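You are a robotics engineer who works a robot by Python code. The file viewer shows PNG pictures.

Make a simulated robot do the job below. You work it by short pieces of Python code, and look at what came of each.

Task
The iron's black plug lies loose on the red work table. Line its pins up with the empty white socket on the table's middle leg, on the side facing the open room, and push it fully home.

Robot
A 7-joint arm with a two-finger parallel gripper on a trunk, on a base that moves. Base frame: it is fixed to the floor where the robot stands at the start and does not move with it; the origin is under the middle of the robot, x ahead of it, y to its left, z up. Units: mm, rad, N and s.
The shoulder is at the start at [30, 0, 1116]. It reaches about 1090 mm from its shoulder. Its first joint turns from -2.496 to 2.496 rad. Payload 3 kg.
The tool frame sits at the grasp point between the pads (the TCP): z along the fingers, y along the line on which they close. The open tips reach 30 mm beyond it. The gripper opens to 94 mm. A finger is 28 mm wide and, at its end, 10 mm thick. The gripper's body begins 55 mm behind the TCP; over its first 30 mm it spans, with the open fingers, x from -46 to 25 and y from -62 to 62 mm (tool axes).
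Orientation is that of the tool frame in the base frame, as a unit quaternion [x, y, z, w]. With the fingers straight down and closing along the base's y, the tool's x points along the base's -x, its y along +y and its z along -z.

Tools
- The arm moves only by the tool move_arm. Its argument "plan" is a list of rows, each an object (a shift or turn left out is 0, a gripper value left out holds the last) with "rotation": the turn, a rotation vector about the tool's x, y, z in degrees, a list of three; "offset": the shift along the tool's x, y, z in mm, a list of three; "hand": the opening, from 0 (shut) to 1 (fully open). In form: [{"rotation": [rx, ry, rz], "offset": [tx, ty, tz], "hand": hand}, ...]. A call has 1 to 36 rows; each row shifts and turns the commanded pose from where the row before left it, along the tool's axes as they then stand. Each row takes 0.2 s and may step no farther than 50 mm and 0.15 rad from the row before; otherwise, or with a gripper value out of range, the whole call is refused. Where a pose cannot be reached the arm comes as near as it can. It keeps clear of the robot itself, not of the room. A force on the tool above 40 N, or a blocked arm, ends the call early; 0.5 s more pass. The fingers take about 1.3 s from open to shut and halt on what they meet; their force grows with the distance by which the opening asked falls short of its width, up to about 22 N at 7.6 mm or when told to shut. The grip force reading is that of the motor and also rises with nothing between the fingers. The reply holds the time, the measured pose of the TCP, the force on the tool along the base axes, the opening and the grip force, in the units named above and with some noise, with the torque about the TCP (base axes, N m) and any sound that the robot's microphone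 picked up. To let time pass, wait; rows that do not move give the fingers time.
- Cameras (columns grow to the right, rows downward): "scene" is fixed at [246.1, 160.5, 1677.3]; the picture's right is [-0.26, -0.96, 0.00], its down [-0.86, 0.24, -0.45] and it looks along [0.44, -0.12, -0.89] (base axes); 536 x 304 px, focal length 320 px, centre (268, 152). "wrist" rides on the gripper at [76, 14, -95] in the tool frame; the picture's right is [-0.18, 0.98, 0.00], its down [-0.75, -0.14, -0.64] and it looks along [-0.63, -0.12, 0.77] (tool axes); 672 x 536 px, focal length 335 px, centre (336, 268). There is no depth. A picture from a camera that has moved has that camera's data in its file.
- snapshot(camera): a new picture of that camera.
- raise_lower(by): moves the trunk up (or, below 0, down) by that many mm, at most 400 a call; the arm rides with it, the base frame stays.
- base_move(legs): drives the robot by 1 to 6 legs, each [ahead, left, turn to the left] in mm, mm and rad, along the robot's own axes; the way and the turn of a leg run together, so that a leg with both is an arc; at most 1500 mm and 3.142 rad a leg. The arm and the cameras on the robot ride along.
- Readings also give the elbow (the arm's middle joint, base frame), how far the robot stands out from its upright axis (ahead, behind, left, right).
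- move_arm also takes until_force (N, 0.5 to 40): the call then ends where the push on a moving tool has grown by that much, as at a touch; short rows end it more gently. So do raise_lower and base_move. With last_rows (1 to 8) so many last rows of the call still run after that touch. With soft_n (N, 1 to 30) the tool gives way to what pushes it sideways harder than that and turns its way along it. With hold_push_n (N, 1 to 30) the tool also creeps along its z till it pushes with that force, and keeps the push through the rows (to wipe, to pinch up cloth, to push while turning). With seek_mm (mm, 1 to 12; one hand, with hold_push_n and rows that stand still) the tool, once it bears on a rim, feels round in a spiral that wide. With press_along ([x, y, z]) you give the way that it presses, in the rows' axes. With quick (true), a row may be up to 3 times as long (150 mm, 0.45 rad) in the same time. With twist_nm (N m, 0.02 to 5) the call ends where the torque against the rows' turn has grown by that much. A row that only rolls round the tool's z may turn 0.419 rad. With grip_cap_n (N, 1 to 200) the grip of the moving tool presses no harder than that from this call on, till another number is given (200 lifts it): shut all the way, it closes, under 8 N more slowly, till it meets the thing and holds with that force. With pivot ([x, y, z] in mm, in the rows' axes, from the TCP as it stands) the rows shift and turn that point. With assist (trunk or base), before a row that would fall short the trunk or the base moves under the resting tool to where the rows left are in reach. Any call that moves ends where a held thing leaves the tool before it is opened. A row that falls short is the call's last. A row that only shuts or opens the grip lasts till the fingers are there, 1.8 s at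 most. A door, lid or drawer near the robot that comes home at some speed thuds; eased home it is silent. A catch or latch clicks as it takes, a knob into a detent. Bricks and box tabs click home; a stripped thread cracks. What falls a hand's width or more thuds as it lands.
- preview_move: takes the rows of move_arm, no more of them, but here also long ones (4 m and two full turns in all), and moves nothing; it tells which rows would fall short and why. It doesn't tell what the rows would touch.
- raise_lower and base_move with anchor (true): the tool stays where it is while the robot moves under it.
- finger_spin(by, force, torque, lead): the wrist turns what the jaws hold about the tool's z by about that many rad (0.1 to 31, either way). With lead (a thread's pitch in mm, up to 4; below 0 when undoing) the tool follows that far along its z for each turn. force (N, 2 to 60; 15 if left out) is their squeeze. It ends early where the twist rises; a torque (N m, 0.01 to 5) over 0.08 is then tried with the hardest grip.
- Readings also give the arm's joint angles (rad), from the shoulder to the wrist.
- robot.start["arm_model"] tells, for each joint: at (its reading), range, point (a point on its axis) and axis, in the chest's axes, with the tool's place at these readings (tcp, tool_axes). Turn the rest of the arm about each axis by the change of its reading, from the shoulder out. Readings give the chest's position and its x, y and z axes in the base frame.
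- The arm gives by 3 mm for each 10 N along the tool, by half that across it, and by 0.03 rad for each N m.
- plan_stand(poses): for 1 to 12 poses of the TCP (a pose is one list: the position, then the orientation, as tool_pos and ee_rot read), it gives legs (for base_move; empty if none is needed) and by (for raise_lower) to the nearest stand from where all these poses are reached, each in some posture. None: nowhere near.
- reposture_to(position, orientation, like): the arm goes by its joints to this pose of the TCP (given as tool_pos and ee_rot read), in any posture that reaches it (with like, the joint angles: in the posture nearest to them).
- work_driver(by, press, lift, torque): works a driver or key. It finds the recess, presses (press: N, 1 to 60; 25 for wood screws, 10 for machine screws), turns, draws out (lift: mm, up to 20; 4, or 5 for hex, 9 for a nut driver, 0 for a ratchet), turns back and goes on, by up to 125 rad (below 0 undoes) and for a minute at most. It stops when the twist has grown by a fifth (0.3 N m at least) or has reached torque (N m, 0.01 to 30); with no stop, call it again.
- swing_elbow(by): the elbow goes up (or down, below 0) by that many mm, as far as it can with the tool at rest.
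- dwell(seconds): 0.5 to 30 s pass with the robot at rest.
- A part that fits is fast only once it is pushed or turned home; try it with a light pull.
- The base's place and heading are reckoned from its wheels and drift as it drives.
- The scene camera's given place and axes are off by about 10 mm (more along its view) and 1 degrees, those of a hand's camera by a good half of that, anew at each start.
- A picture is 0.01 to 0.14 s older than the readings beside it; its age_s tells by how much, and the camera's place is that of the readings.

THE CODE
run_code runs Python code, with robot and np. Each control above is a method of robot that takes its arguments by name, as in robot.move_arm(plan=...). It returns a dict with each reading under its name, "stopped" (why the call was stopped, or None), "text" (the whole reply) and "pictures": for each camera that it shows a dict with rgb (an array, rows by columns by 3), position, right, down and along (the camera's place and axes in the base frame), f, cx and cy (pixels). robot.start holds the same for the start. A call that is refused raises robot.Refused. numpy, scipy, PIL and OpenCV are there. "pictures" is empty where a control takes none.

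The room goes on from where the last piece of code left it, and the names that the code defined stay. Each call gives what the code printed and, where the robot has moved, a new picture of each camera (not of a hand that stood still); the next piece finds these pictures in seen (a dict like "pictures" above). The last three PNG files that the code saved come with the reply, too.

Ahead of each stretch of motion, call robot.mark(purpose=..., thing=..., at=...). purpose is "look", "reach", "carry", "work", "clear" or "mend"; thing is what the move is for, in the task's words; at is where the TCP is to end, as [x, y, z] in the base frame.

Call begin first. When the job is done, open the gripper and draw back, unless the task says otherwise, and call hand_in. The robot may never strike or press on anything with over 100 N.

Request:
begin()

```text
The code runs in /workdir/runs/start0.
t: 0.0
tool_pos: [568.1, -28.4, 1123.1]
ee_rot: [0.001, 1.0, 0.0, -0.001]
wrist_force: [-0.3, 0.1, 0.3]
moment: [0.01, 0.01, -0.01]
width: 93.8
grip_force: 0.1
joint angles: [0.072, 0.227, -0.019, 0.375, 0.035, 0.319, -0.068]
elbow: [396.3, -18.1, 1513.0]
trunk travel left (down, up): [-208.0, 182.0]
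robot x, y, heading: [2.6, 2.6, 0.003]
stands out: [622.0, 265.0, 235.0, 235.0]
chest position: [2.5, 0.0, 1200.7]
chest axes: [[1.0, 0.0, -0.0025], [0.0, 1.0, -0.0004], [0.0025, 0.0004, 1.0]]
at 0 s; pictures: scene, wrist
```

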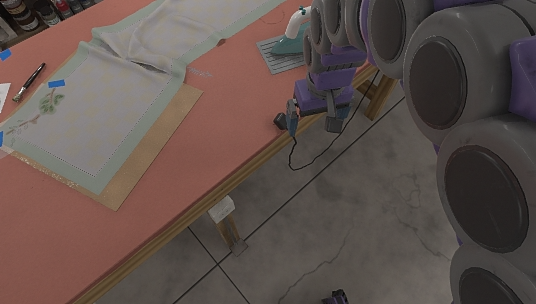

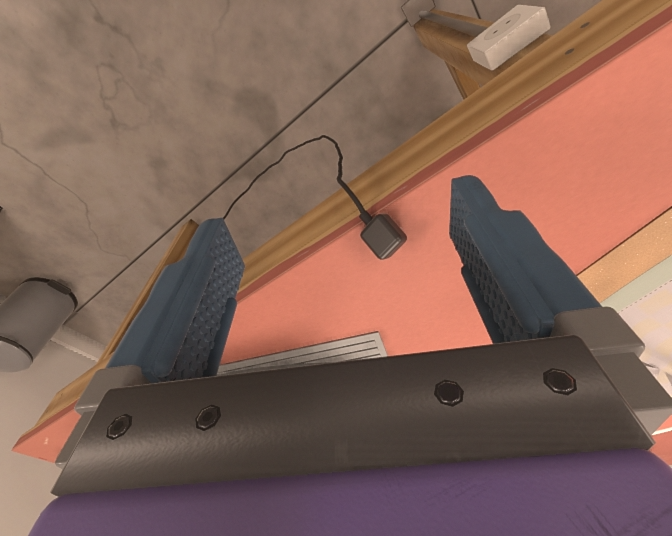

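```python
from PIL import Image
import cv2
print(robot.start.keys())
print(robot.start['arm_model'])
P0=robot.start['pictures']
for k,v in P0.items():
    print(k,{a:b for a,b in v.items() if a!='rgb'})
def crop(p,x0,y0,x1,y1,s,name,gam=1.0):
    im=p['rgb'][y0:y1,x0:x1]
    im=(255*(im/255.)**gam).astype(np.uint8)
    im=cv2.resize(im,None,fx=s,fy=s,interpolation=cv2.INTER_CUBIC)
    Image.fromarray(im).save(name)
crop(P0['scene'],160,60,400,280,5,'a.png',0.7)
crop(P0['wrist'],320,160,440,280,8,'b.png',0.7)
crop(P0['wrist'],400,0,600,130,6,'c.png',0.9)
```

```text
dict_keys(['stopped', 'text', 't', 'tool_pos', 'ee_rot', 'wrist_force', 'moment', 'width', 'grip_force', 'joint angles', 'elbow', 'trunk travel left (down, up)', 'robot x, y, heading', 'stands out', 'chest position', 'chest axes', 'pictures', 'arm_model'])
{'at': [0.07191, 0.22742, -0.01833, 0.37507, 0.03491, 0.31905, -0.06877], 'range': [[-2.46091, 2.46091], [-0.41888, 0.64577], [-0.62832, 0.62832], [-0.29671, 0.64577], [-2.86234, 2.86234], [-0.68068, 0.68068], [-3.00197, 3.00197]], 'point': [[27.2, -0.4, -84.1], [71.8, -3.8, 128.7], [157.4, -8.7, 234.8], [393.3, -18.0, 315.0], [449.0, -21.8, 276.0], [561.2, -29.5, 121.9], [561.4, -29.4, 61.9]], 'axis': [[0.0025, 0.0004, -1.0], [0.2155, 2.9922, 0.0017], [1.5514, -0.111, -1.2573], [0.1952, 3.9937, -0.1119], [0.818, -0.056, -0.5725], [0.2062, 2.9929, 0.0018], [0.0041, 0.0003, -1.0]], 'slides': [False, False, False, False, False, False, False], 'tcp': [562.0, -29.4, -73.1], 'tool_axes': [[-1.0, -0.0001, -0.0041], [-0.0001, 1.0, 0.0003], [0.0041, 0.0003, -1.0]]}
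scene {'position': array([ 246.1,  160.5, 1677.3]), 'right': array([-0.2647, -0.9643,  0.    ]), 'down': array([-0.8599,  0.2361, -0.4525]), 'along': array([ 0.4364, -0.1198, -0.8918]), 'f': 320.3, 'cx': 268.0, 'cy': 152.0, 'age_s': 0.042}
wrist {'position': array([ 492. ,  -12.9, 1217.3]), 'right': array([ 0.1862,  0.9825, -0.0019]), 'down': array([ 0.7546, -0.1418,  0.6406]), 'along': array([ 0.6291, -0.1208, -0.7679]), 'f': 335.1, 'cx': 336.0, 'cy': 268.0, 'age_s': 0.017}
at 0 s; pictures: a.png, b.png, c.png
```

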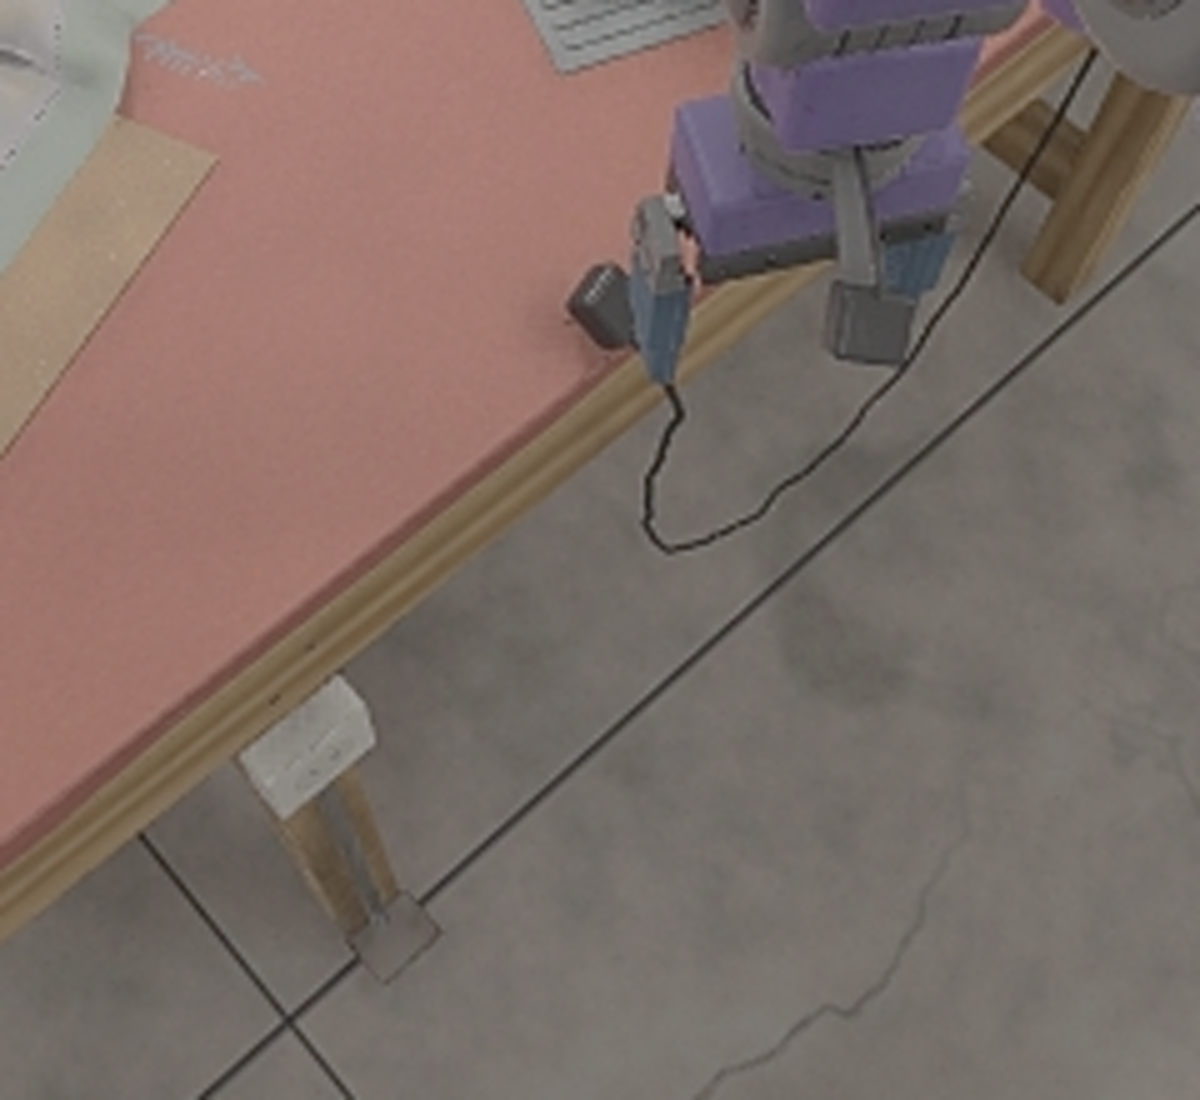

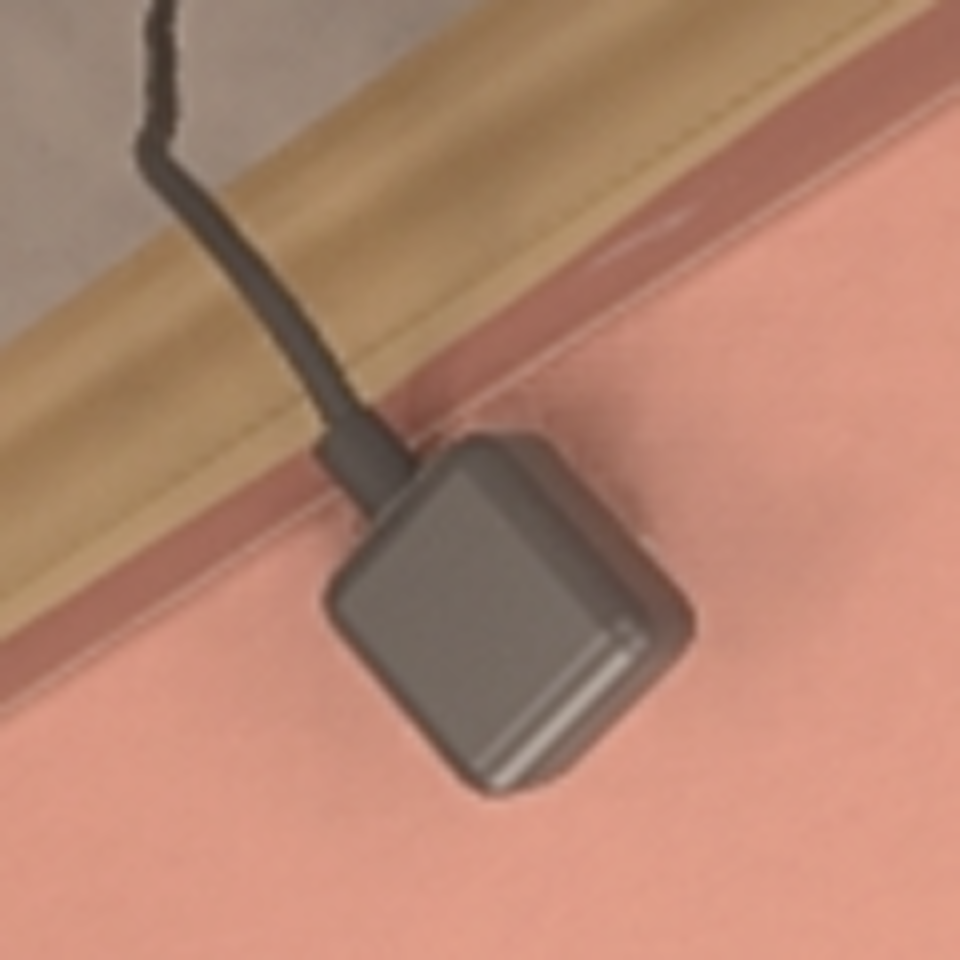

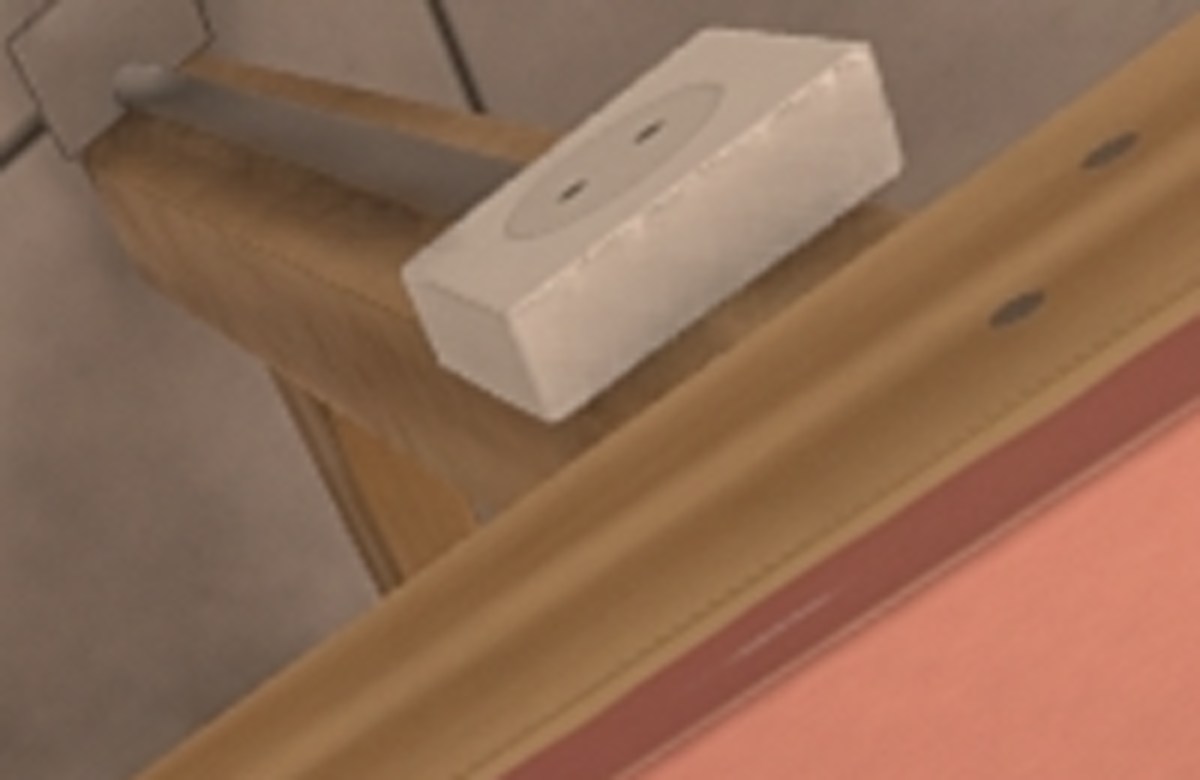

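```python
from scipy.spatial.transform import Rotation as Rot
def ray(p,u,v):
    d=p['along']+p['right']*(u-p['cx'])/p['f']+p['down']*(v-p['cy'])/p['f']
    return np.array(p['position'],float),d/np.linalg.norm(d)
def tri(obs):
    A=np.zeros((3,3));b=np.zeros(3);rs=[]
    for p,u,v in obs:
        o,d=ray(p,u,v);M=np.eye(3)-np.outer(d,d);A+=M;b+=M@o;rs.append((o,M))
    x=np.linalg.solve(A,b)
    return x,[round(np.linalg.norm(M@(x-o)),1) for o,M in rs]
def proj(p,X):
    d=np.array(X,float)-p['position'];z=d@p['along']
    return np.stack([p['cx']+p['f']*(d@p['right'])/z,p['cy']+p['f']*(d@p['down'])/z],-1)
def onz(p,u,v,z):
    o,d=ray(p,u,v);return o+d*(z-o[2])/d[2]
def avg(cam,n=6):
    ps=[robot.snapshot(camera=cam)['pictures'][cam] for i in range(n)]
    p=dict(ps[-1]);p['rgb']=np.mean([q['rgb'].astype(float) for q in ps],0)
    for k in ['position','right','down','along']: p[k]=np.mean([q[k] for q in ps],0)
    return p
S0=avg('scene');W0=avg('wrist')
np.set_printoptions(precision=3,suppress=True)
print('plug',tri([(S0,281,121),(W0,383,236)]))
# socket top corners
for s,w in [((283,815),(866,42)),((375,735),(513,312)),((240,757),(903,165)),((340,677),(553,422))]:
    print(tri([(S0,160+s[0]/5,60+s[1]/5),(W0,400+w[0]/6,w[1]/6)]))
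crop(S0,260,100,310,150,18,'a.png',0.6)
crop(S0,195,185,255,265,12,'b.png',0.8)
crop(S0,0,0,536,304,3,'c.png',0.7)
```

```text
plug (array([700.667,  -1.895, 920.195]), [np.float64(0.2), np.float64(0.2)])
(array([555.351, 255.125, 641.811]), [np.float64(8.7), np.float64(8.7)])
(array([595.476, 185.462, 632.097]), [np.float64(8.9), np.float64(8.9)])
(array([589.038, 270.25 , 648.312]), [np.float64(1.4), np.float64(1.4)])
(array([626.356, 195.554, 649.573]), [np.float64(0.3), np.float64(0.3)])
at 0 s; pictures: a.png, b.png, c.png
```

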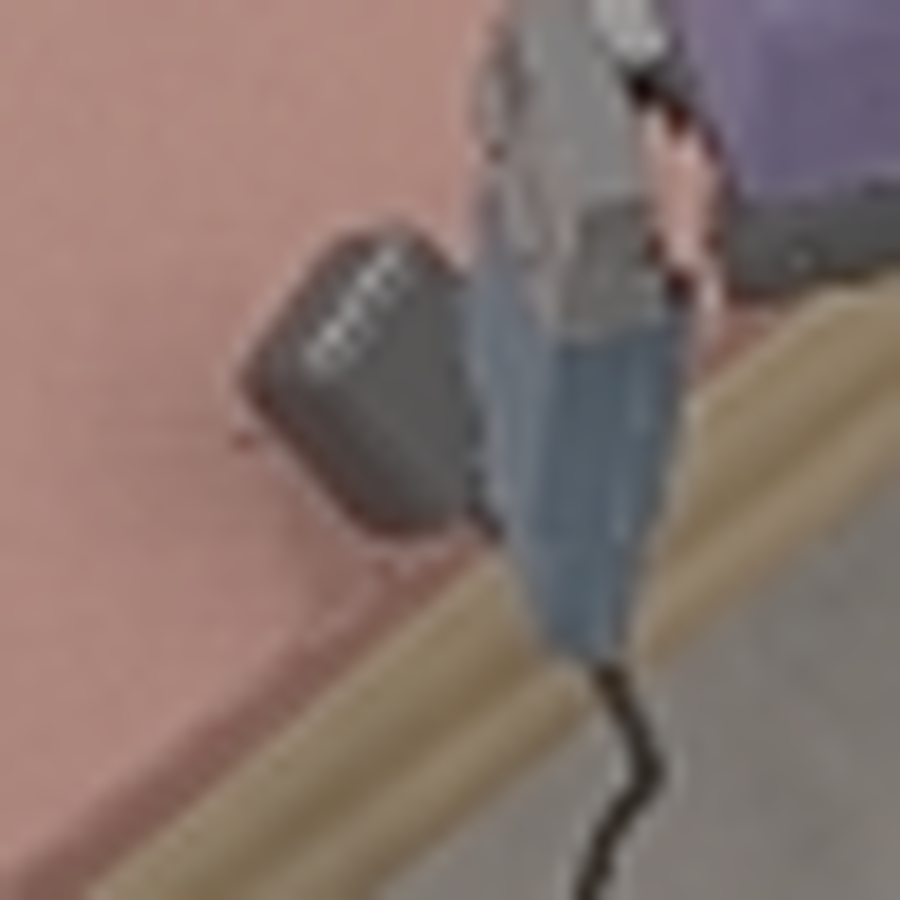

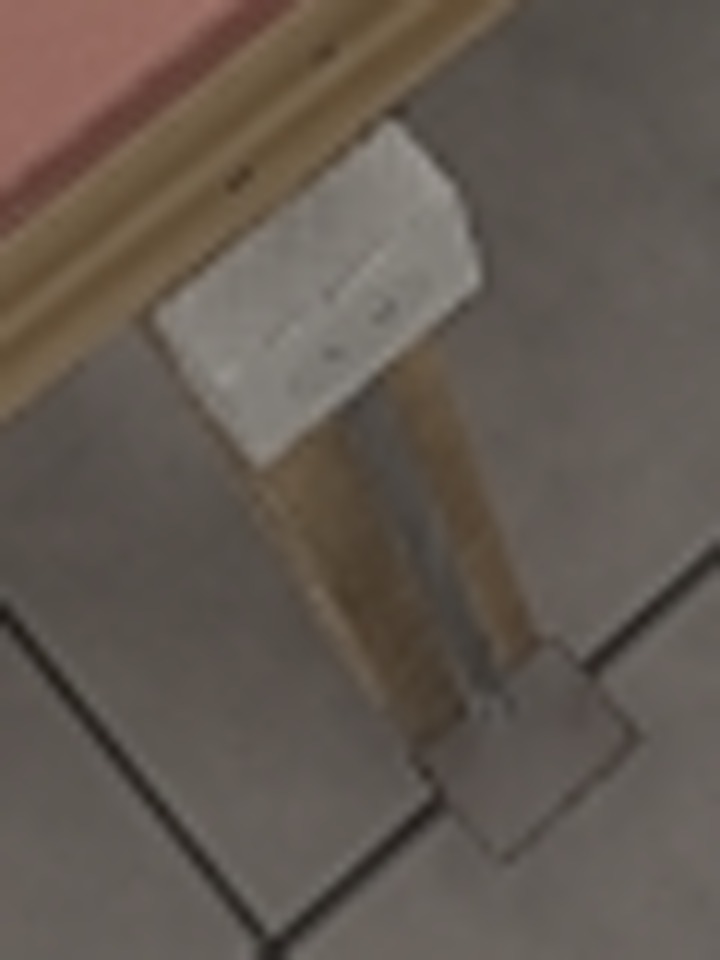

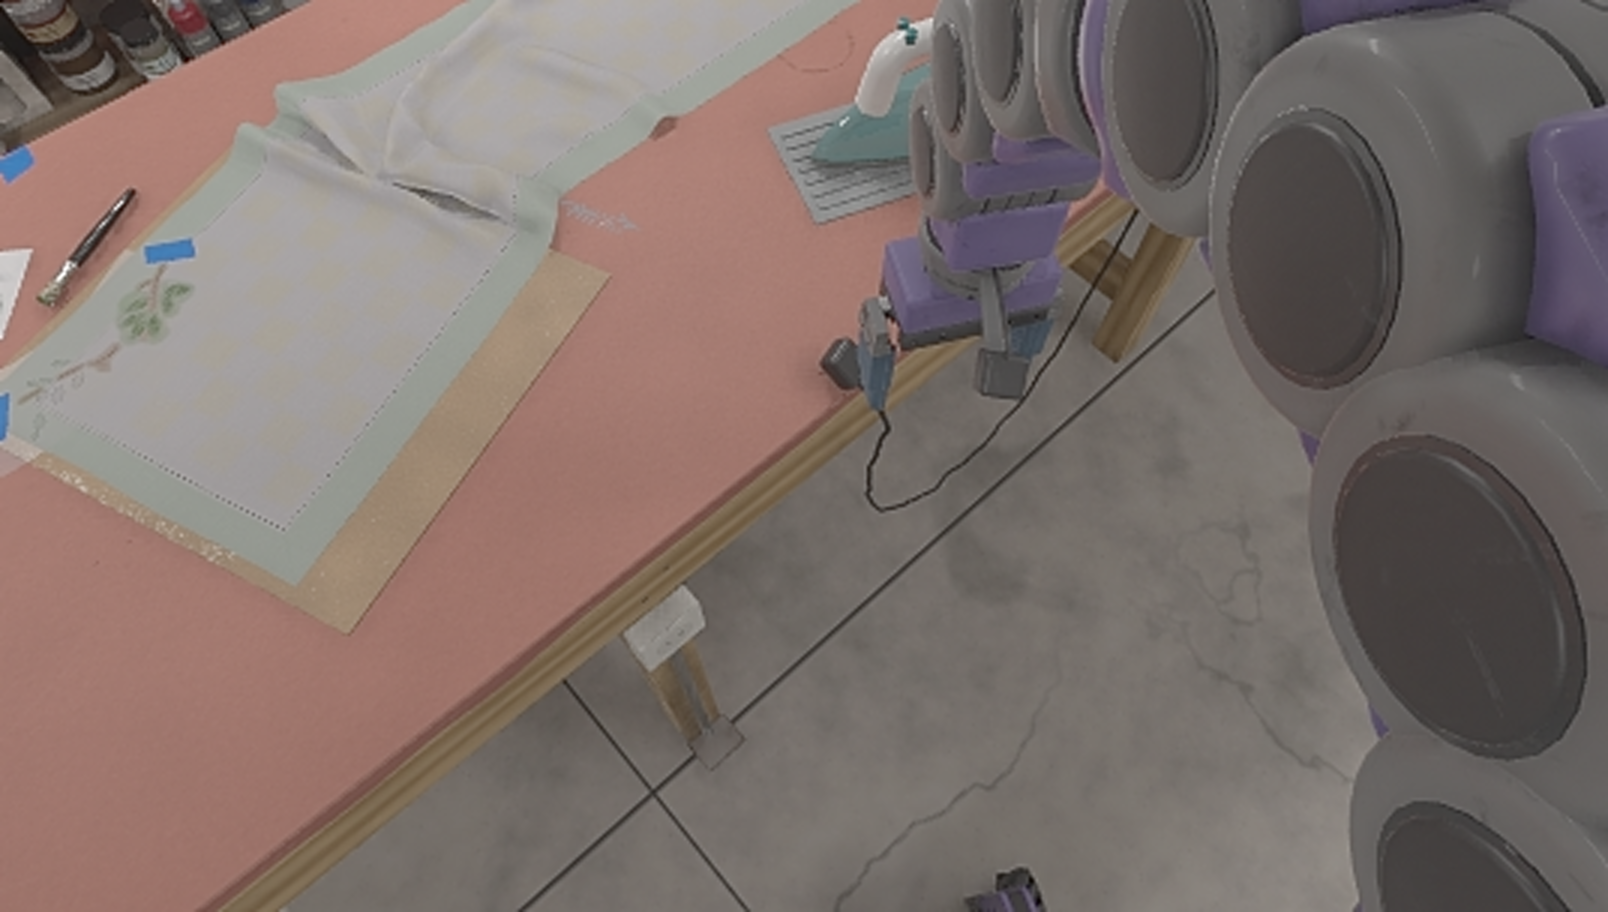

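```python
pairs={'tfl':((225,378),(866,42)),'tfr':((455,190),(513,312)),'tbl':((152,318),(903,165)),'tbr':((393,118),(553,422)),'bfl':((258,468),(708,29)),'bfr':((482,275),(403,270)),'hl':((333,353),(649,131)),'hr':((386,312),(571,191)),
'screw1':((237,180),(1110,152)),'screw2':((323,52),(1016,310))}
for k,(s,w) in pairs.items():
    print(k,tri([(S0,195+s[0]/12,185+s[1]/12),(W0,400+w[0]/6,w[1]/6)]))
# table edge: planes through each camera
def plane(p,a,b):
    o,d1=ray(p,*a);_,d2=ray(p,*b);n=np.cross(d1,d2);n/=np.linalg.norm(n);return n,n@o
n1,c1=plane(W0,(320+0/8,160+712/8),(400+1200/6,402/6))
n2,c2=plane(S0,(197/3,910/3),(160+600/5,60+368/5))
d=np.cross(n1,n2);d/=np.linalg.norm(d);print(d)
for y in (0,200):
    print(np.linalg.solve(np.array([n1,n2,[0,1,0]]),[c1,c2,y]))
for n in(n1,n2):
    d=np.cross(n,[0,0,1]);print(d/np.linalg.norm(d))
print('mat corner',tri([(S0,818/3,222/3),(W0,378,332)]))
crop(W0,0,0,672,536,2,'c.png',0.8)
crop(W0,345,195,420,270,13,'a.png',0.6)
```

```text
tfl (array([563.644, 253.948, 656.737]), [np.float64(2.5), np.float64(2.5)])
tfr (array([601.14 , 183.158, 652.918]), [np.float64(1.4), np.float64(1.4)])
tbl (array([589.619, 271.553, 645.895]), [np.float64(1.6), np.float64(1.6)])
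tbr (array([626.985, 195.517, 651.018]), [np.float64(1.3), np.float64(1.3)])
bfl (array([564.862, 258.596, 561.587]), [np.float64(2.2), np.float64(2.2)])
bfr (array([602.284, 182.709, 568.308]), [np.float64(2.0), np.float64(2.0)])
hl (array([577.451, 227.446, 610.231]), [np.float64(2.2), np.float64(2.2)])
hr (array([586.384, 210.819, 607.636]), [np.float64(1.8), np.float64(1.8)])
screw1 (array([567.843, 229.877, 797.336]), [np.float64(0.6), np.float64(0.6)])
screw2 (array([581.52 , 202.049, 829.508]), [np.float64(0.5), np.float64(0.5)])
[ 0.405 -0.907  0.113]
[670.095   0.    916.451]
[580.878 200.    891.646]
[ 0.463 -0.886  0.   ]
[-0.449  0.894  0.   ]
mat corner (array([877.745, -26.433, 906.241]), [np.float64(2.0), np.float64(2.0)])
at 0 s; pictures: c.png, a.png
```

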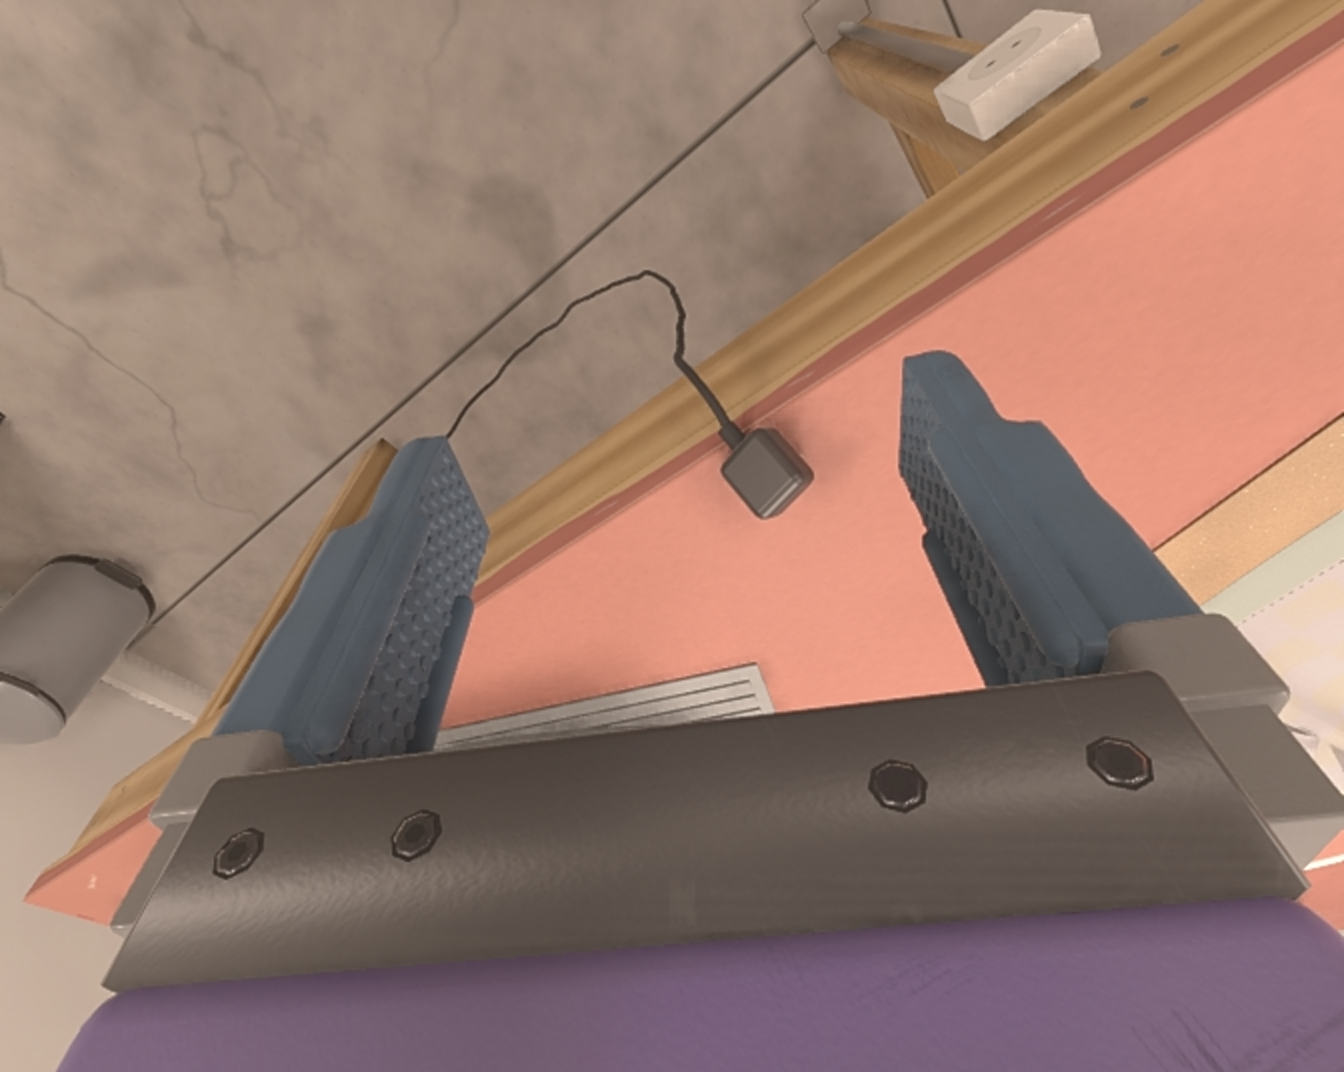

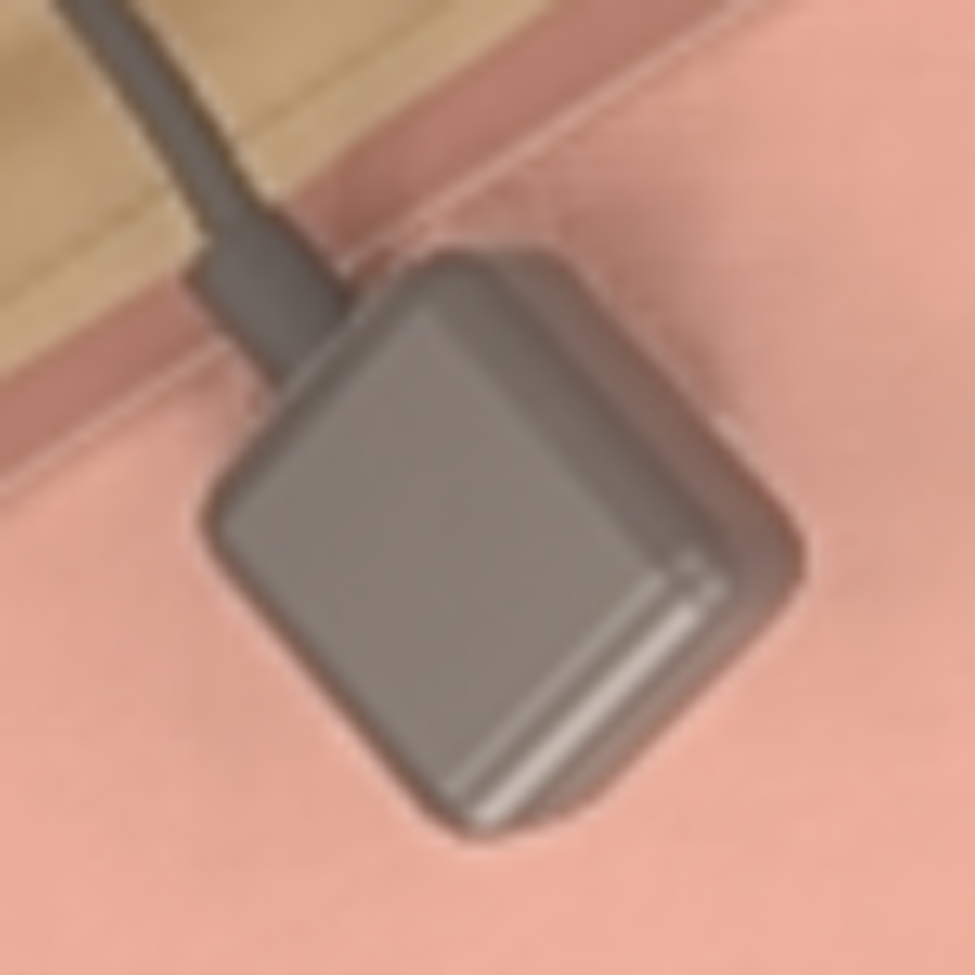

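```python
from scipy.optimize import least_squares
from scipy import ndimage as ndi
f=lambda q:(345+q[0]/13,195+q[1]/13)
for e in [((410,272),(208,490)),((795,590),(600,795)),((700,600),(480,820)),((428,310),(228,525))]:
    n,_=plane(W0,f(e[0]),f(e[1]));d=np.cross(n,[0,0,1]);d/=np.linalg.norm(d);print(d,np.degrees(np.arctan2(d[1],d[0])))
w=np.array([-0.66,0.75,0]);
n,_=plane(W0,f((795,590)),f((600,795)));w=np.cross(n,[0,0,1]);w/=np.linalg.norm(w)
for e in [((208,550),(430,810)),((565,262),(795,520)),((428,310),(660,565))]:
    n,_=plane(W0,f(e[0]),f(e[1]));d=np.cross(n,w);d/=np.linalg.norm(d);print(d,np.degrees(np.arcsin(d[2])))
```

```text
[-0.686  0.728  0.   ] 133.30417499628638
[-0.724  0.689  0.   ] 136.41541445920146
[-0.699  0.715  0.   ] 134.3452047849856
[-0.688  0.726  0.   ] 133.48132639918373
[-0.488 -0.513 -0.706] -44.93414074589868
[-0.474 -0.498 -0.727] -46.61651845901205
[-0.497 -0.523 -0.692] -43.81690373652878
at 0 s; pictures: none, as the robot has not moved
```

```python
def contour(p,c,r0,r1,angs,chan=lambda im:im[...,0]):
    im=chan(p['rgb'].astype(float));out=[]
    for a in np.radians(angs):
        rr=np.arange(r0,r1,0.1);u=c[0]+rr*np.cos(a);v=c[1]+rr*np.sin(a)
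        s=ndi.map_coordinates(im,[v-.5,u-.5],order=3);g=np.gradient(ndi.gaussian_filter1d(s,4))
        i=np.argmax(g);out.append((u[i],v[i]))
    return np.array(out)
def overlay(p,x0,y0,x1,y1,s,name,pts=(),gam=0.7,lines=()):
    im=(255*(np.clip(p['rgb'][y0:y1,x0:x1],0,255)/255.)**gam).astype(np.uint8)
    im=cv2.resize(im,None,fx=s,fy=s,interpolation=cv2.INTER_CUBIC).copy()
    cols=[(0,255,0),(0,0,255),(255,255,0),(0,255,255)]
    for k,ps in enumerate(pts):
        for u,v in np.atleast_2d(ps): cv2.circle(im,(int((u-x0)*s),int((v-y0)*s)),2,cols[k%4],-1)
    for a,b in lines: cv2.line(im,(int((a[0]-x0)*s),int((a[1]-y0)*s)),(int((b[0]-x0)*s),int((b[1]-y0)*s)),(0,255,255),1)
    Image.fromarray(im).save(name)
cW0=contour(W0,(383,236),14,30,np.r_[-112:200:6])
cS0=contour(S0,(281,121),4,11,np.r_[80:300:12])
def plugR(yaw,tilt,roll=0):
    # columns: x to the cord, y across, z along pins
    z=np.array([np.cos(yaw)*np.sin(tilt),np.sin(yaw)*np.sin(tilt),-np.cos(tilt)]);y=np.array([-np.sin(yaw),np.cos(yaw),0]);x=np.cross(y,z)
    return np.stack([x,y,z],1)@Rot.from_rotvec([0,0,roll]).as_matrix()
def raydist(p,uv,c,R,h,r):
    o=(p['position']-c)@R
    d=p['along'][None]+np.outer((uv[:,0]-p['cx'])/p['f'],p['right'])+np.outer((uv[:,1]-p['cy'])/p['f'],p['down']);d/=np.linalg.norm(d,axis=1)[:,None];d=d@R
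    t0=-(d@o);lo=t0-40;hi=t0+40
    def sd(t):
        q=np.abs(o+d*t[:,None])-(h-r);return np.linalg.norm(np.maximum(q,0),axis=1)+np.minimum(q.max(1),0)-r
    for i in range(45):
        a=lo+(hi-lo)*.382;b=lo+(hi-lo)*.618;m=sd(a)<sd(b);hi=np.where(m,b,hi);lo=np.where(m,lo,a)
    return sd((lo+hi)/2)*p['f']/t0
def res(x):
    R=plugR(x[3],x[4]);return np.r_[raydist(W0,cW0,x[:3],R,x[5:8],x[8]),raydist(S0,cS0,x[:3]+np.r_[x[9]*S0['right']],R,x[5:8],x[8])]
s=least_squares(res,[700,-2,920,np.radians(44),np.radians(45),19,17,13,4,0],loss='soft_l1',f_scale=.3,diff_step=1e-4)
print(s.x,np.degrees(s.x[3:5]),np.std(s.fun))
overlay(W0,345,195,420,270,13,'a.png',[cW0]);
R=plugR(*s.x[3:5]);c=s.x[:3]
pins=[(proj(S0,c+R@[0,y,s.x[7]]),proj(S0,c+R@[0,y,s.x[7]+19])) for y in(-9.5,9.5)]
overlay(S0,260,100,310,150,18,'b.png',[cS0],lines=pins)
```

```text
[682.634  -2.691 947.257   0.791   0.781  17.926  15.952  11.002   5.343
  -5.593] [45.323 44.735] 0.3182179561186846
at 0 s; pictures: a.png, b.png
```

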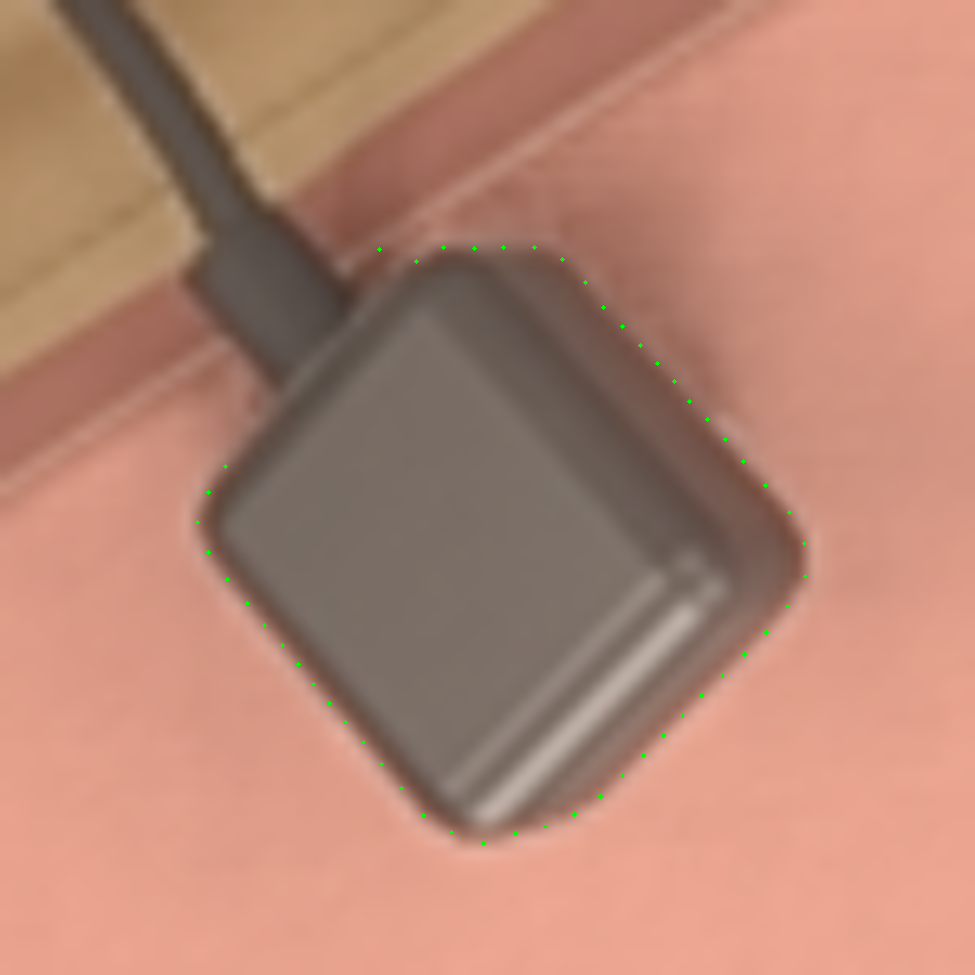

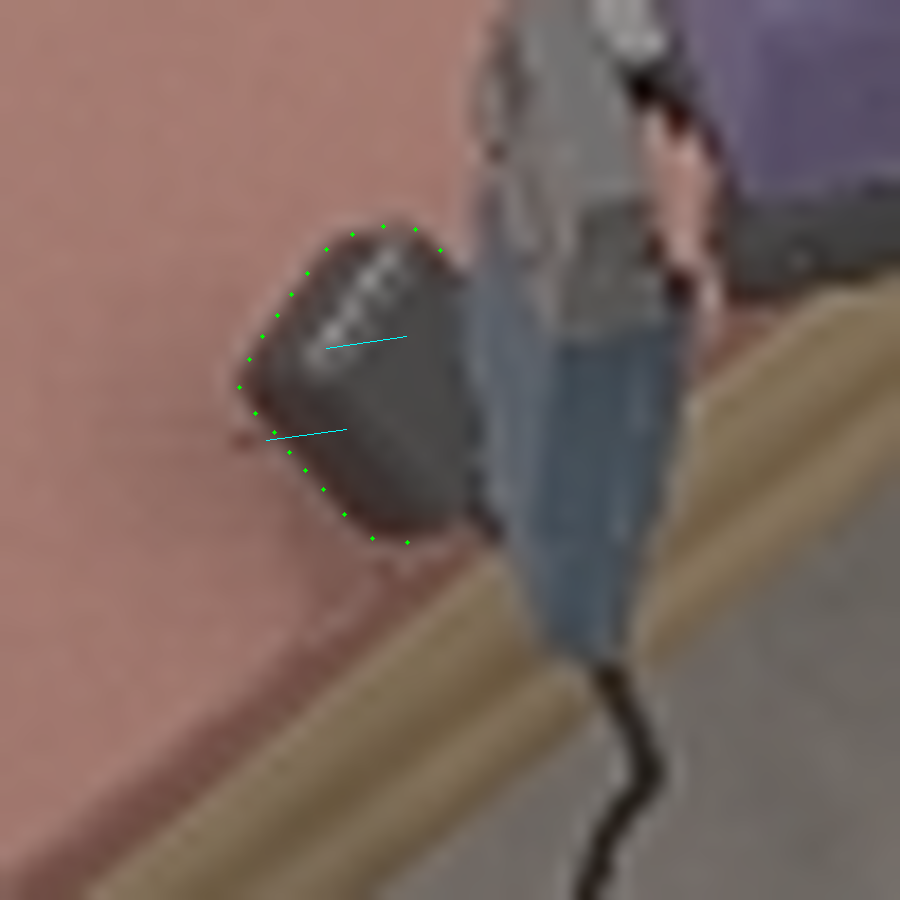

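```python
def pose(r): return np.array(r['tool_pos'],float),Rot.from_quat(r['ee_rot']).as_matrix()
def rows_from(poses,p,R,hands=None):
    rows=[]
    for i,(q,Q) in enumerate(poses):
        row={'offset':(R.T@(q-p)).tolist(),'rotation':np.degrees(Rot.from_matrix(R.T@Q).as_rotvec()).tolist()}
        if hands is not None and hands[i] is not None: row['hand']=float(hands[i])
        rows.append(row);p,R=q,Q
    return rows
def seg(p,R,q,Q,step=35,ang=0.11,ease=True,n=None):
    rv=Rot.from_matrix(R.T@Q).as_rotvec();k=1.3 if ease else 1
    n=n or max(1,int(np.ceil(k*max(np.linalg.norm(q-p)/step,np.linalg.norm(rv)/ang))))
    ts=np.arange(1,n+1)/n
    if ease: ts=0.4*ts+0.6*(3*ts**2-2*ts**3)
    return [(p+(q-p)*t,R@Rot.from_rotvec(rv*t).as_matrix()) for t in ts]
cur=robot.snapshot(camera='wrist');print(cur['text'])
p0,R0=pose(robot.start)
Rg=plugR(np.radians(45),np.radians(45));cg=np.array([700,-2,920.])
Rs=plugR(np.radians(27),np.radians(90));cs=np.array([582,219,609.])
pre=cg-Rg[:,2]*120;gr=cg-Rg[:,2]*18
way=[(pre,Rg),(gr,Rg),(gr+[-15,-10,50],Rg),(np.array([540,50,860.]),plugR(np.radians(36),np.radians(65))),(cs-Rs[:,2]*130,Rs),(cs-Rs[:,2]*30,Rs)]
print(robot.preview_move(plan=rows_from(way,p0,R0))['text'])
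L=lambda p,R:list(map(float,p))+list(map(float,Rot.from_matrix(R).as_quat()))
print(robot.plan_stand(poses=[L(*w) for w in way])['text'])
```

```text
taken
would fall short: row 4, 5, 6 (row 4: joint 3, 7 at its end (1 is at the shoulder); short by 87.0 mm and 0.157 rad; the last pose is in reach with the trunk moved by -200.0 mm; with assist the robot looks for a place from which the rows are in reach)
legs: [[-75.0, 0.0, 0.0]]
by: -200.0
at 0 s; pictures: scene, wrist
```

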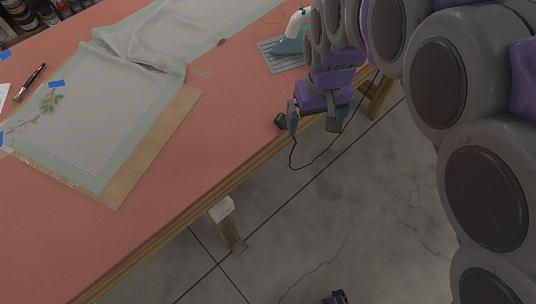

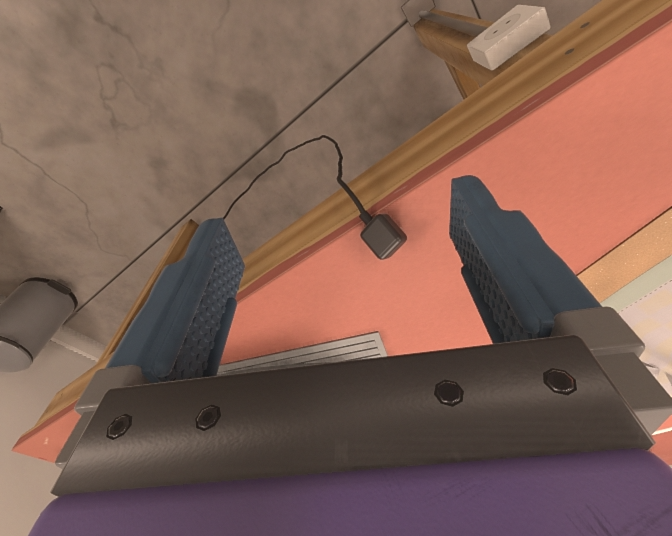

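```python
AM=robot.start['arm_model'];q0=np.array(AM['at']);rng=np.array(AM['range']);PT=np.array(AM['point']);AX=np.array(AM['axis'])
def fk(q,full=False):
    R=np.eye(3);t=np.zeros(3);pts=[]
    for i in range(7):
        pts.append(R@PT[i]+t)
        Ri=Rot.from_rotvec(AX[i]*(q[i]-q0[i])).as_matrix();ti=PT[i]-Ri@PT[i]
        t=R@ti+t;R=R@Ri
    o=(R@np.array(AM['tcp'])+t,R@np.array(AM['tool_axes']).T)
    return o+(np.array(pts),) if full else o
mid=rng.mean(1);half=(rng[:,1]-rng[:,0])/2
def ik(p,R,base=(0,0,0),dz=0,qi=q0):
    Rb=Rot.from_rotvec([0,0,base[2]]).as_matrix();c=np.array([2.5+base[0],base[1],1200.7+dz])
    pl=Rb.T@(p-c);Rl=Rb.T@R
    def r(q):
        a,B=fk(q);return np.r_[(a-pl),200*Rot.from_matrix(B@Rl.T).as_rotvec(),0.5*((q-mid)/half)**3]
    s=least_squares(r,np.clip(qi,rng[:,0]+1e-4,rng[:,1]-1e-4),bounds=(rng[:,0],rng[:,1]))
    return s.x,np.linalg.norm(s.fun[:6]),fk(s.x,True)[2]@Rb.T+c
for base,dz in [((0,0,0),0),((0,0,0),-200),((-75,0,0),-200),((-150,0,0),-200),((-150,-150,0),-200),((-200,-100,0),-200),((-250,-100,0),-200)]:
    print(base,dz);q=q0
    for w in way:
        q,e,pts=ik(*w,base,dz,q);print('  ',((q-mid)/half).round(2),round(e,1),pts[3].round())
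```

```text
(0, 0, 0) 0
   [ 0.04  0.48  0.52  0.33  0.28  0.36 -0.71] 0.0 [ 390. -167. 1348.]
   [ 0.01  0.66  0.34  0.11  0.35  0.4  -0.65] 0.0 [ 419.  -98. 1258.]
   [ 0.    0.54  0.46  0.23  0.31  0.38 -0.67] 0.0 [ 413. -119. 1316.]
   [-0.19  0.79  1.    0.39  0.58  0.57 -1.  ] 1.6 [ 335.  -67. 1189.]
   [-0.17  1.    0.18  0.42  1.    0.65 -1.  ] 162.5 [ 337.   91. 1083.]
   [-0.16  1.    0.11  0.29  1.    0.54 -1.  ] 165.8 [ 336.   95. 1082.]
(0, 0, 0) -200
   [ 0.07  0.19  0.43  0.42  0.17  0.39 -0.56] 0.0 [ 345. -167. 1306.]
   [ 0.02  0.33  0.39  0.31  0.22  0.38 -0.56] 0.0 [ 400. -119. 1238.]
   [ 0.04  0.25  0.39  0.36  0.19  0.39 -0.54] 0.0 [ 379. -130. 1280.]
   [ 0.03  0.43  1.    0.7   0.38  0.27 -1.  ] 36.8 [ 300. -220. 1120.]
   [-0.3   1.    0.44  0.49  1.    0.92 -1.  ] 25.5 [320. 113. 893.]
   [-0.23  1.    0.27  0.29  1.    0.76 -1.  ] 22.1 [330. 106. 886.]
(-75, 0, 0) -200
   [ 0.08  0.3   0.21  0.21  0.23  0.5  -0.5 ] 0.0 [ 319. -131. 1265.]
   [ 0.13  0.48 -0.12 -0.01  0.29  0.5  -0.43] 0.0 [ 356. -103. 1166.]
   [ 0.16  0.38 -0.19  0.08  0.32  0.5  -0.45] 0.0 [ 343. -108. 1221.]
   [ 0.14  0.4  -0.51  0.76  0.91  0.66 -0.95] 0.0 [ 348.   -8. 1189.]
   [-0.22  1.    0.33  0.34  0.99  0.81 -1.  ] 19.6 [259.  85. 888.]
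   [-0.15  1.    0.12  0.15  1.    0.62 -1.  ] 33.2 [265.  84. 882.]
(-150, 0, 0) -200
   [ 0.1   0.53  0.07 -0.28  0.23  0.68 -0.36] 7.6 [ 280. -114. 1136.]
   [ 0.06  0.61  0.06 -0.28  0.23  0.55 -0.36] 41.0 [ 287.  -74. 1091.]
   [ 0.07  0.56  0.06 -0.28  0.22  0.61 -0.35] 28.2 [ 288.  -83. 1120.]
   [-0.06  0.46  0.74  0.44  0.52  0.35 -0.92] 0.0 [ 241. -113. 1136.]
   [-0.12  1.    0.15  0.2   0.97  0.67 -1.  ] 26.4 [196.  54. 883.]
   [-0.1   1.    0.03  0.03  1.    0.48 -1.  ] 63.2 [194.  69. 882.]
(-150, -150, 0) -200
   [ 0.04  0.45 -0.02 -0.11  0.23  0.54 -0.33] 0.0 [ 291. -180. 1186.]
   [-0.03  0.61  0.05 -0.29  0.19  0.5  -0.29] 36.7 [ 294. -137. 1090.]
   [-0.02  0.56  0.05 -0.29  0.19  0.56 -0.29] 21.7 [ 296. -144. 1120.]
   [ 0.01  0.46 -0.32  0.57  0.95  0.47 -0.94] 0.0 [ 280.  -76. 1169.]
   [-0.19  1.    0.09  0.1   1.    0.55 -1.  ] 52.9 [175. -24. 882.]
   [-0.19  1.    0.07 -0.06  1.    0.36 -0.98] 99.5 [173. -18. 882.]
(-200, -100, 0) -200
   [ 0.03  0.54  0.06 -0.29  0.21  0.59 -0.32] 33.4 [ 243. -147. 1132.]
   [-0.    0.61  0.05 -0.29  0.2   0.47 -0.31] 76.1 [ 244. -111. 1087.]
   [ 0.    0.57  0.06 -0.29  0.2   0.52 -0.3 ] 60.7 [ 245. -119. 1115.]
   [-0.18  0.52  0.71  0.24  0.52  0.33 -0.8 ] 0.0 [ 210. -101. 1111.]
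   [-0.14  1.    0.06  0.06  1.    0.51 -1.  ] 54.7 [136.  -2. 882.]
   [-0.15  0.99  0.05 -0.06  1.    0.35 -0.98] 112.9 [137.   8. 886.]
(-250, -100, 0) -200
   [ 0.02  0.55  0.06 -0.29  0.2   0.52 -0.31] 72.7 [ 194. -140. 1126.]
   [-0.01  0.62  0.05 -0.29  0.19  0.42 -0.3 ] 118.2 [ 193. -106. 1085.]
   [ 0.    0.57  0.05 -0.29  0.19  0.46 -0.3 ] 101.8 [ 195. -113. 1111.]
   [-0.15  0.64  0.48 -0.02  0.46  0.35 -0.6 ] 0.0 [ 173.  -78. 1064.]
   [-0.13  1.    0.04 -0.01  1.    0.42 -0.99] 78.4 [ 88.  -7. 882.]
   [-0.14  0.96  0.04 -0.06  1.    0.31 -0.98] 145.6 [ 99.   7. 900.]
at 0 s; pictures: none, as the robot has not moved
```

```python
rs=np.random.RandomState(0)
def allik(p,R,base,dz,n=14):
    out=[]
    for i in range(n):
        q,e,pts=ik(p,R,base,dz,mid+half*rs.uniform(-.9,.9,7)*[.3,1,1,1,1,1,1])
        out.append((e,q,pts))
    out.sort(key=lambda t:t[0]);keep=[]
    for e,q,pts in out:
        if (e<2 or not keep) and all(np.abs((q-k[1])/half).max()>.35 for k in keep): keep.append((e,q,pts))
    return keep
for base,dz in [((0,0,0),-200),((-75,0,0),-200),((0,-150,0),-200)]:
    print(base,dz)
    for nm,w in [('grasp',way[1]),('pre-s',way[4]),('sock',way[5])]:
        for e,q,pts in allik(*w,base,dz): print('  ',nm,((q-mid)/half).round(2),round(e,1),pts[3].round())
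```

```text
(0, 0, 0) -200
   grasp [ 0.12  0.34 -0.39  0.41 -0.52 -0.34  0.4 ] 0.0 [ 421.  -11. 1232.]
   grasp [ 0.02  0.33  0.39  0.31  0.22  0.38 -0.56] 0.0 [ 400. -119. 1238.]
   grasp [-0.21  0.78  0.7  -0.44 -0.84 -0.67  0.65] 0.0 [382.  15. 994.]
   grasp [ 0.41  0.71 -0.82 -0.56  0.21  0.67 -0.22] 0.0 [ 346. -155. 1022.]
   pre-s [-0.11  1.   -0.03  0.24 -0.06 -0.72 -0.  ] 15.1 [338.  93. 881.]
   sock [-0.13  1.   -0.02  0.04 -0.05 -0.54  0.02] 15.0 [333. 107. 881.]
(-75, 0, 0) -200
   grasp [ 0.13  0.48 -0.12 -0.01  0.29  0.5  -0.43] 0.0 [ 356. -103. 1166.]
   grasp [ 0.13  0.48 -0.32  0.13 -0.7  -0.35  0.56] 0.0 [ 361.  -47. 1158.]
   pre-s [-0.08  1.   -0.04  0.1  -0.08 -0.59  0.02] 12.6 [267.  76. 882.]
   sock [-0.11  1.   -0.03 -0.09 -0.08 -0.39  0.04] 31.8 [263.  93. 881.]
(0, -150, 0) -200
   grasp [-0.    0.33 -0.36  0.43 -0.48 -0.25  0.42] 0.0 [ 409.  -56. 1240.]
   grasp [-0.08  0.32  0.41  0.34  0.23  0.27 -0.52] 0.0 [ 415. -175. 1242.]
   pre-s [-0.28  1.    0.03  0.1   0.07 -0.59 -0.02] 12.4 [281.  51. 881.]
   sock [-0.26  1.    0.02 -0.09  0.07 -0.39 -0.04] 31.4 [290.  38. 881.]
at 0 s; pictures: none, as the robot has not moved
```

```python
FL=Rot.from_rotvec([0,0,np.pi]).as_matrix()
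def TR(yaw,tilt): return plugR(np.radians(yaw),np.radians(tilt))@FL
ns=Rs[:,2]
for dl in(25,30):
  for base in [(0,0,0),(0,120,0)]:
    Tg=TR(45,45-dl);Ts=TR(27,90-dl)
    fin=cs-ns*12-Ts[:,2]*25
    way=[(cg-Tg[:,2]*120,Tg,0),(cg-Tg[:,2]*25,Tg,0),(cg+[-30,-15,80],Tg,0),(np.array([560,20,960.]),TR(40,30),0),(np.array([510,150,860.]),TR(30,50),0),(np.array([510,150,660.]),TR(30,50),-200),(fin-ns*70,Ts,-200),(fin,Ts,-200)]
    print(dl,base);q=q0;p,R=p0,R0;z0=0
    for w in way:
        for k,(a,B) in enumerate(seg(p,R,w[0],w[1],n=4,ease=False)):
            q,e,pts=ik(a,B,base,z0+(w[2]-z0)*(k+1)/4,q)
        p,R,z0=w;print('  ',((q-mid)/half).round(2),round(e,1),pts[3].round())
```

```text
25 (0, 0, 0)
   [0.02 0.44 0.17 0.18 0.09 0.44 0.66] 0.0 [ 434.  -66. 1388.]
   [-0.01  0.64  0.19 -0.05  0.1   0.5   0.67] 0.0 [ 438.  -38. 1274.]
   [-0.02  0.49  0.27  0.14  0.07  0.43  0.65] 0.0 [ 436.  -54. 1359.]
   [-0.03  0.45  0.68  0.53  0.27  0.1   0.32] 0.0 [ 389. -135. 1347.]
   [-0.18  0.7   0.67  0.7   0.86  0.53 -0.13] 0.0 [ 400.    2. 1230.]
   [-0.18  0.7   0.67  0.7   0.86  0.53 -0.13] 0.0 [ 400.    2. 1030.]
   [-0.29  0.86  0.65  0.58  0.9   0.72 -0.03] 0.0 [359.  83. 957.]
   [-0.31  0.86  0.58  0.44  0.94  0.6   0.02] 0.0 [353. 119. 955.]
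25 (0, 120, 0)
   [0.1  0.49 0.15 0.06 0.1  0.54 0.61] 0.0 [ 420.  -19. 1359.]
   [ 0.11  0.75  0.03 -0.3   0.11  0.65  0.66] 1.9 [ 409.    3. 1209.]
   [0.09 0.53 0.17 0.04 0.1  0.52 0.6 ] 0.0 [ 423.  -10. 1334.]
   [0.11 0.47 0.38 0.49 0.29 0.21 0.32] 0.0 [ 382.  -81. 1360.]
   [-0.01  0.71  0.62  0.7   0.76  0.48 -0.15] 0.0 [ 378.  -14. 1225.]
   [-0.01  0.71  0.62  0.7   0.76  0.48 -0.15] 0.0 [ 378.  -14. 1025.]
   [-0.08  0.87  0.58  0.59  0.77  0.7  -0.08] 0.0 [365.  44. 952.]
   [-0.14  0.86  0.55  0.48  0.82  0.63 -0.01] 0.0 [378. 105. 957.]
30 (0, 0, 0)
   [-0.04  0.46  0.3   0.09  0.02  0.51  0.69] 0.0 [ 435.  -40. 1373.]
   [-0.01  0.66  0.13 -0.13  0.07  0.56  0.71] 0.0 [ 437.  -26. 1258.]
   [-0.05  0.5   0.33  0.09  0.02  0.48  0.69] 0.0 [ 437.  -35. 1350.]
   [-0.03  0.45  0.68  0.53  0.27  0.1   0.32] 0.0 [ 389. -135. 1347.]
   [-0.18  0.7   0.67  0.7   0.86  0.53 -0.13] 0.0 [ 400.    2. 1230.]
   [-0.18  0.7   0.67  0.7   0.86  0.53 -0.13] 0.0 [ 400.    2. 1030.]
   [-0.28  0.83  0.67  0.61  0.89  0.66 -0.05] 0.0 [368.  73. 973.]
   [-0.31  0.83  0.63  0.46  0.92  0.55  0.01] 0.0 [360. 114. 971.]
30 (0, 120, 0)
   [ 0.08  0.51  0.14 -0.01  0.06  0.59  0.64] 0.0 [ 427.    1. 1349.]
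   [ 0.1   0.74  0.02 -0.3   0.08  0.66  0.68] 6.9 [ 414.   14. 1213.]
   [0.07 0.54 0.17 0.   0.06 0.55 0.64] 0.0 [ 428.    5. 1329.]
   [0.11 0.47 0.38 0.49 0.29 0.21 0.32] 0.0 [ 382.  -81. 1360.]
   [-0.01  0.71  0.62  0.7   0.76  0.48 -0.15] 0.0 [ 378.  -14. 1225.]
   [-0.01  0.71  0.62  0.7   0.76  0.48 -0.15] 0.0 [ 378.  -14. 1025.]
   [-0.08  0.84  0.61  0.62  0.77  0.64 -0.1 ] 0.0 [369.  38. 967.]
   [-0.14  0.82  0.59  0.51  0.81  0.58 -0.02] 0.0 [383. 100. 973.]
at 0 s; pictures: none, as the robot has not moved
```

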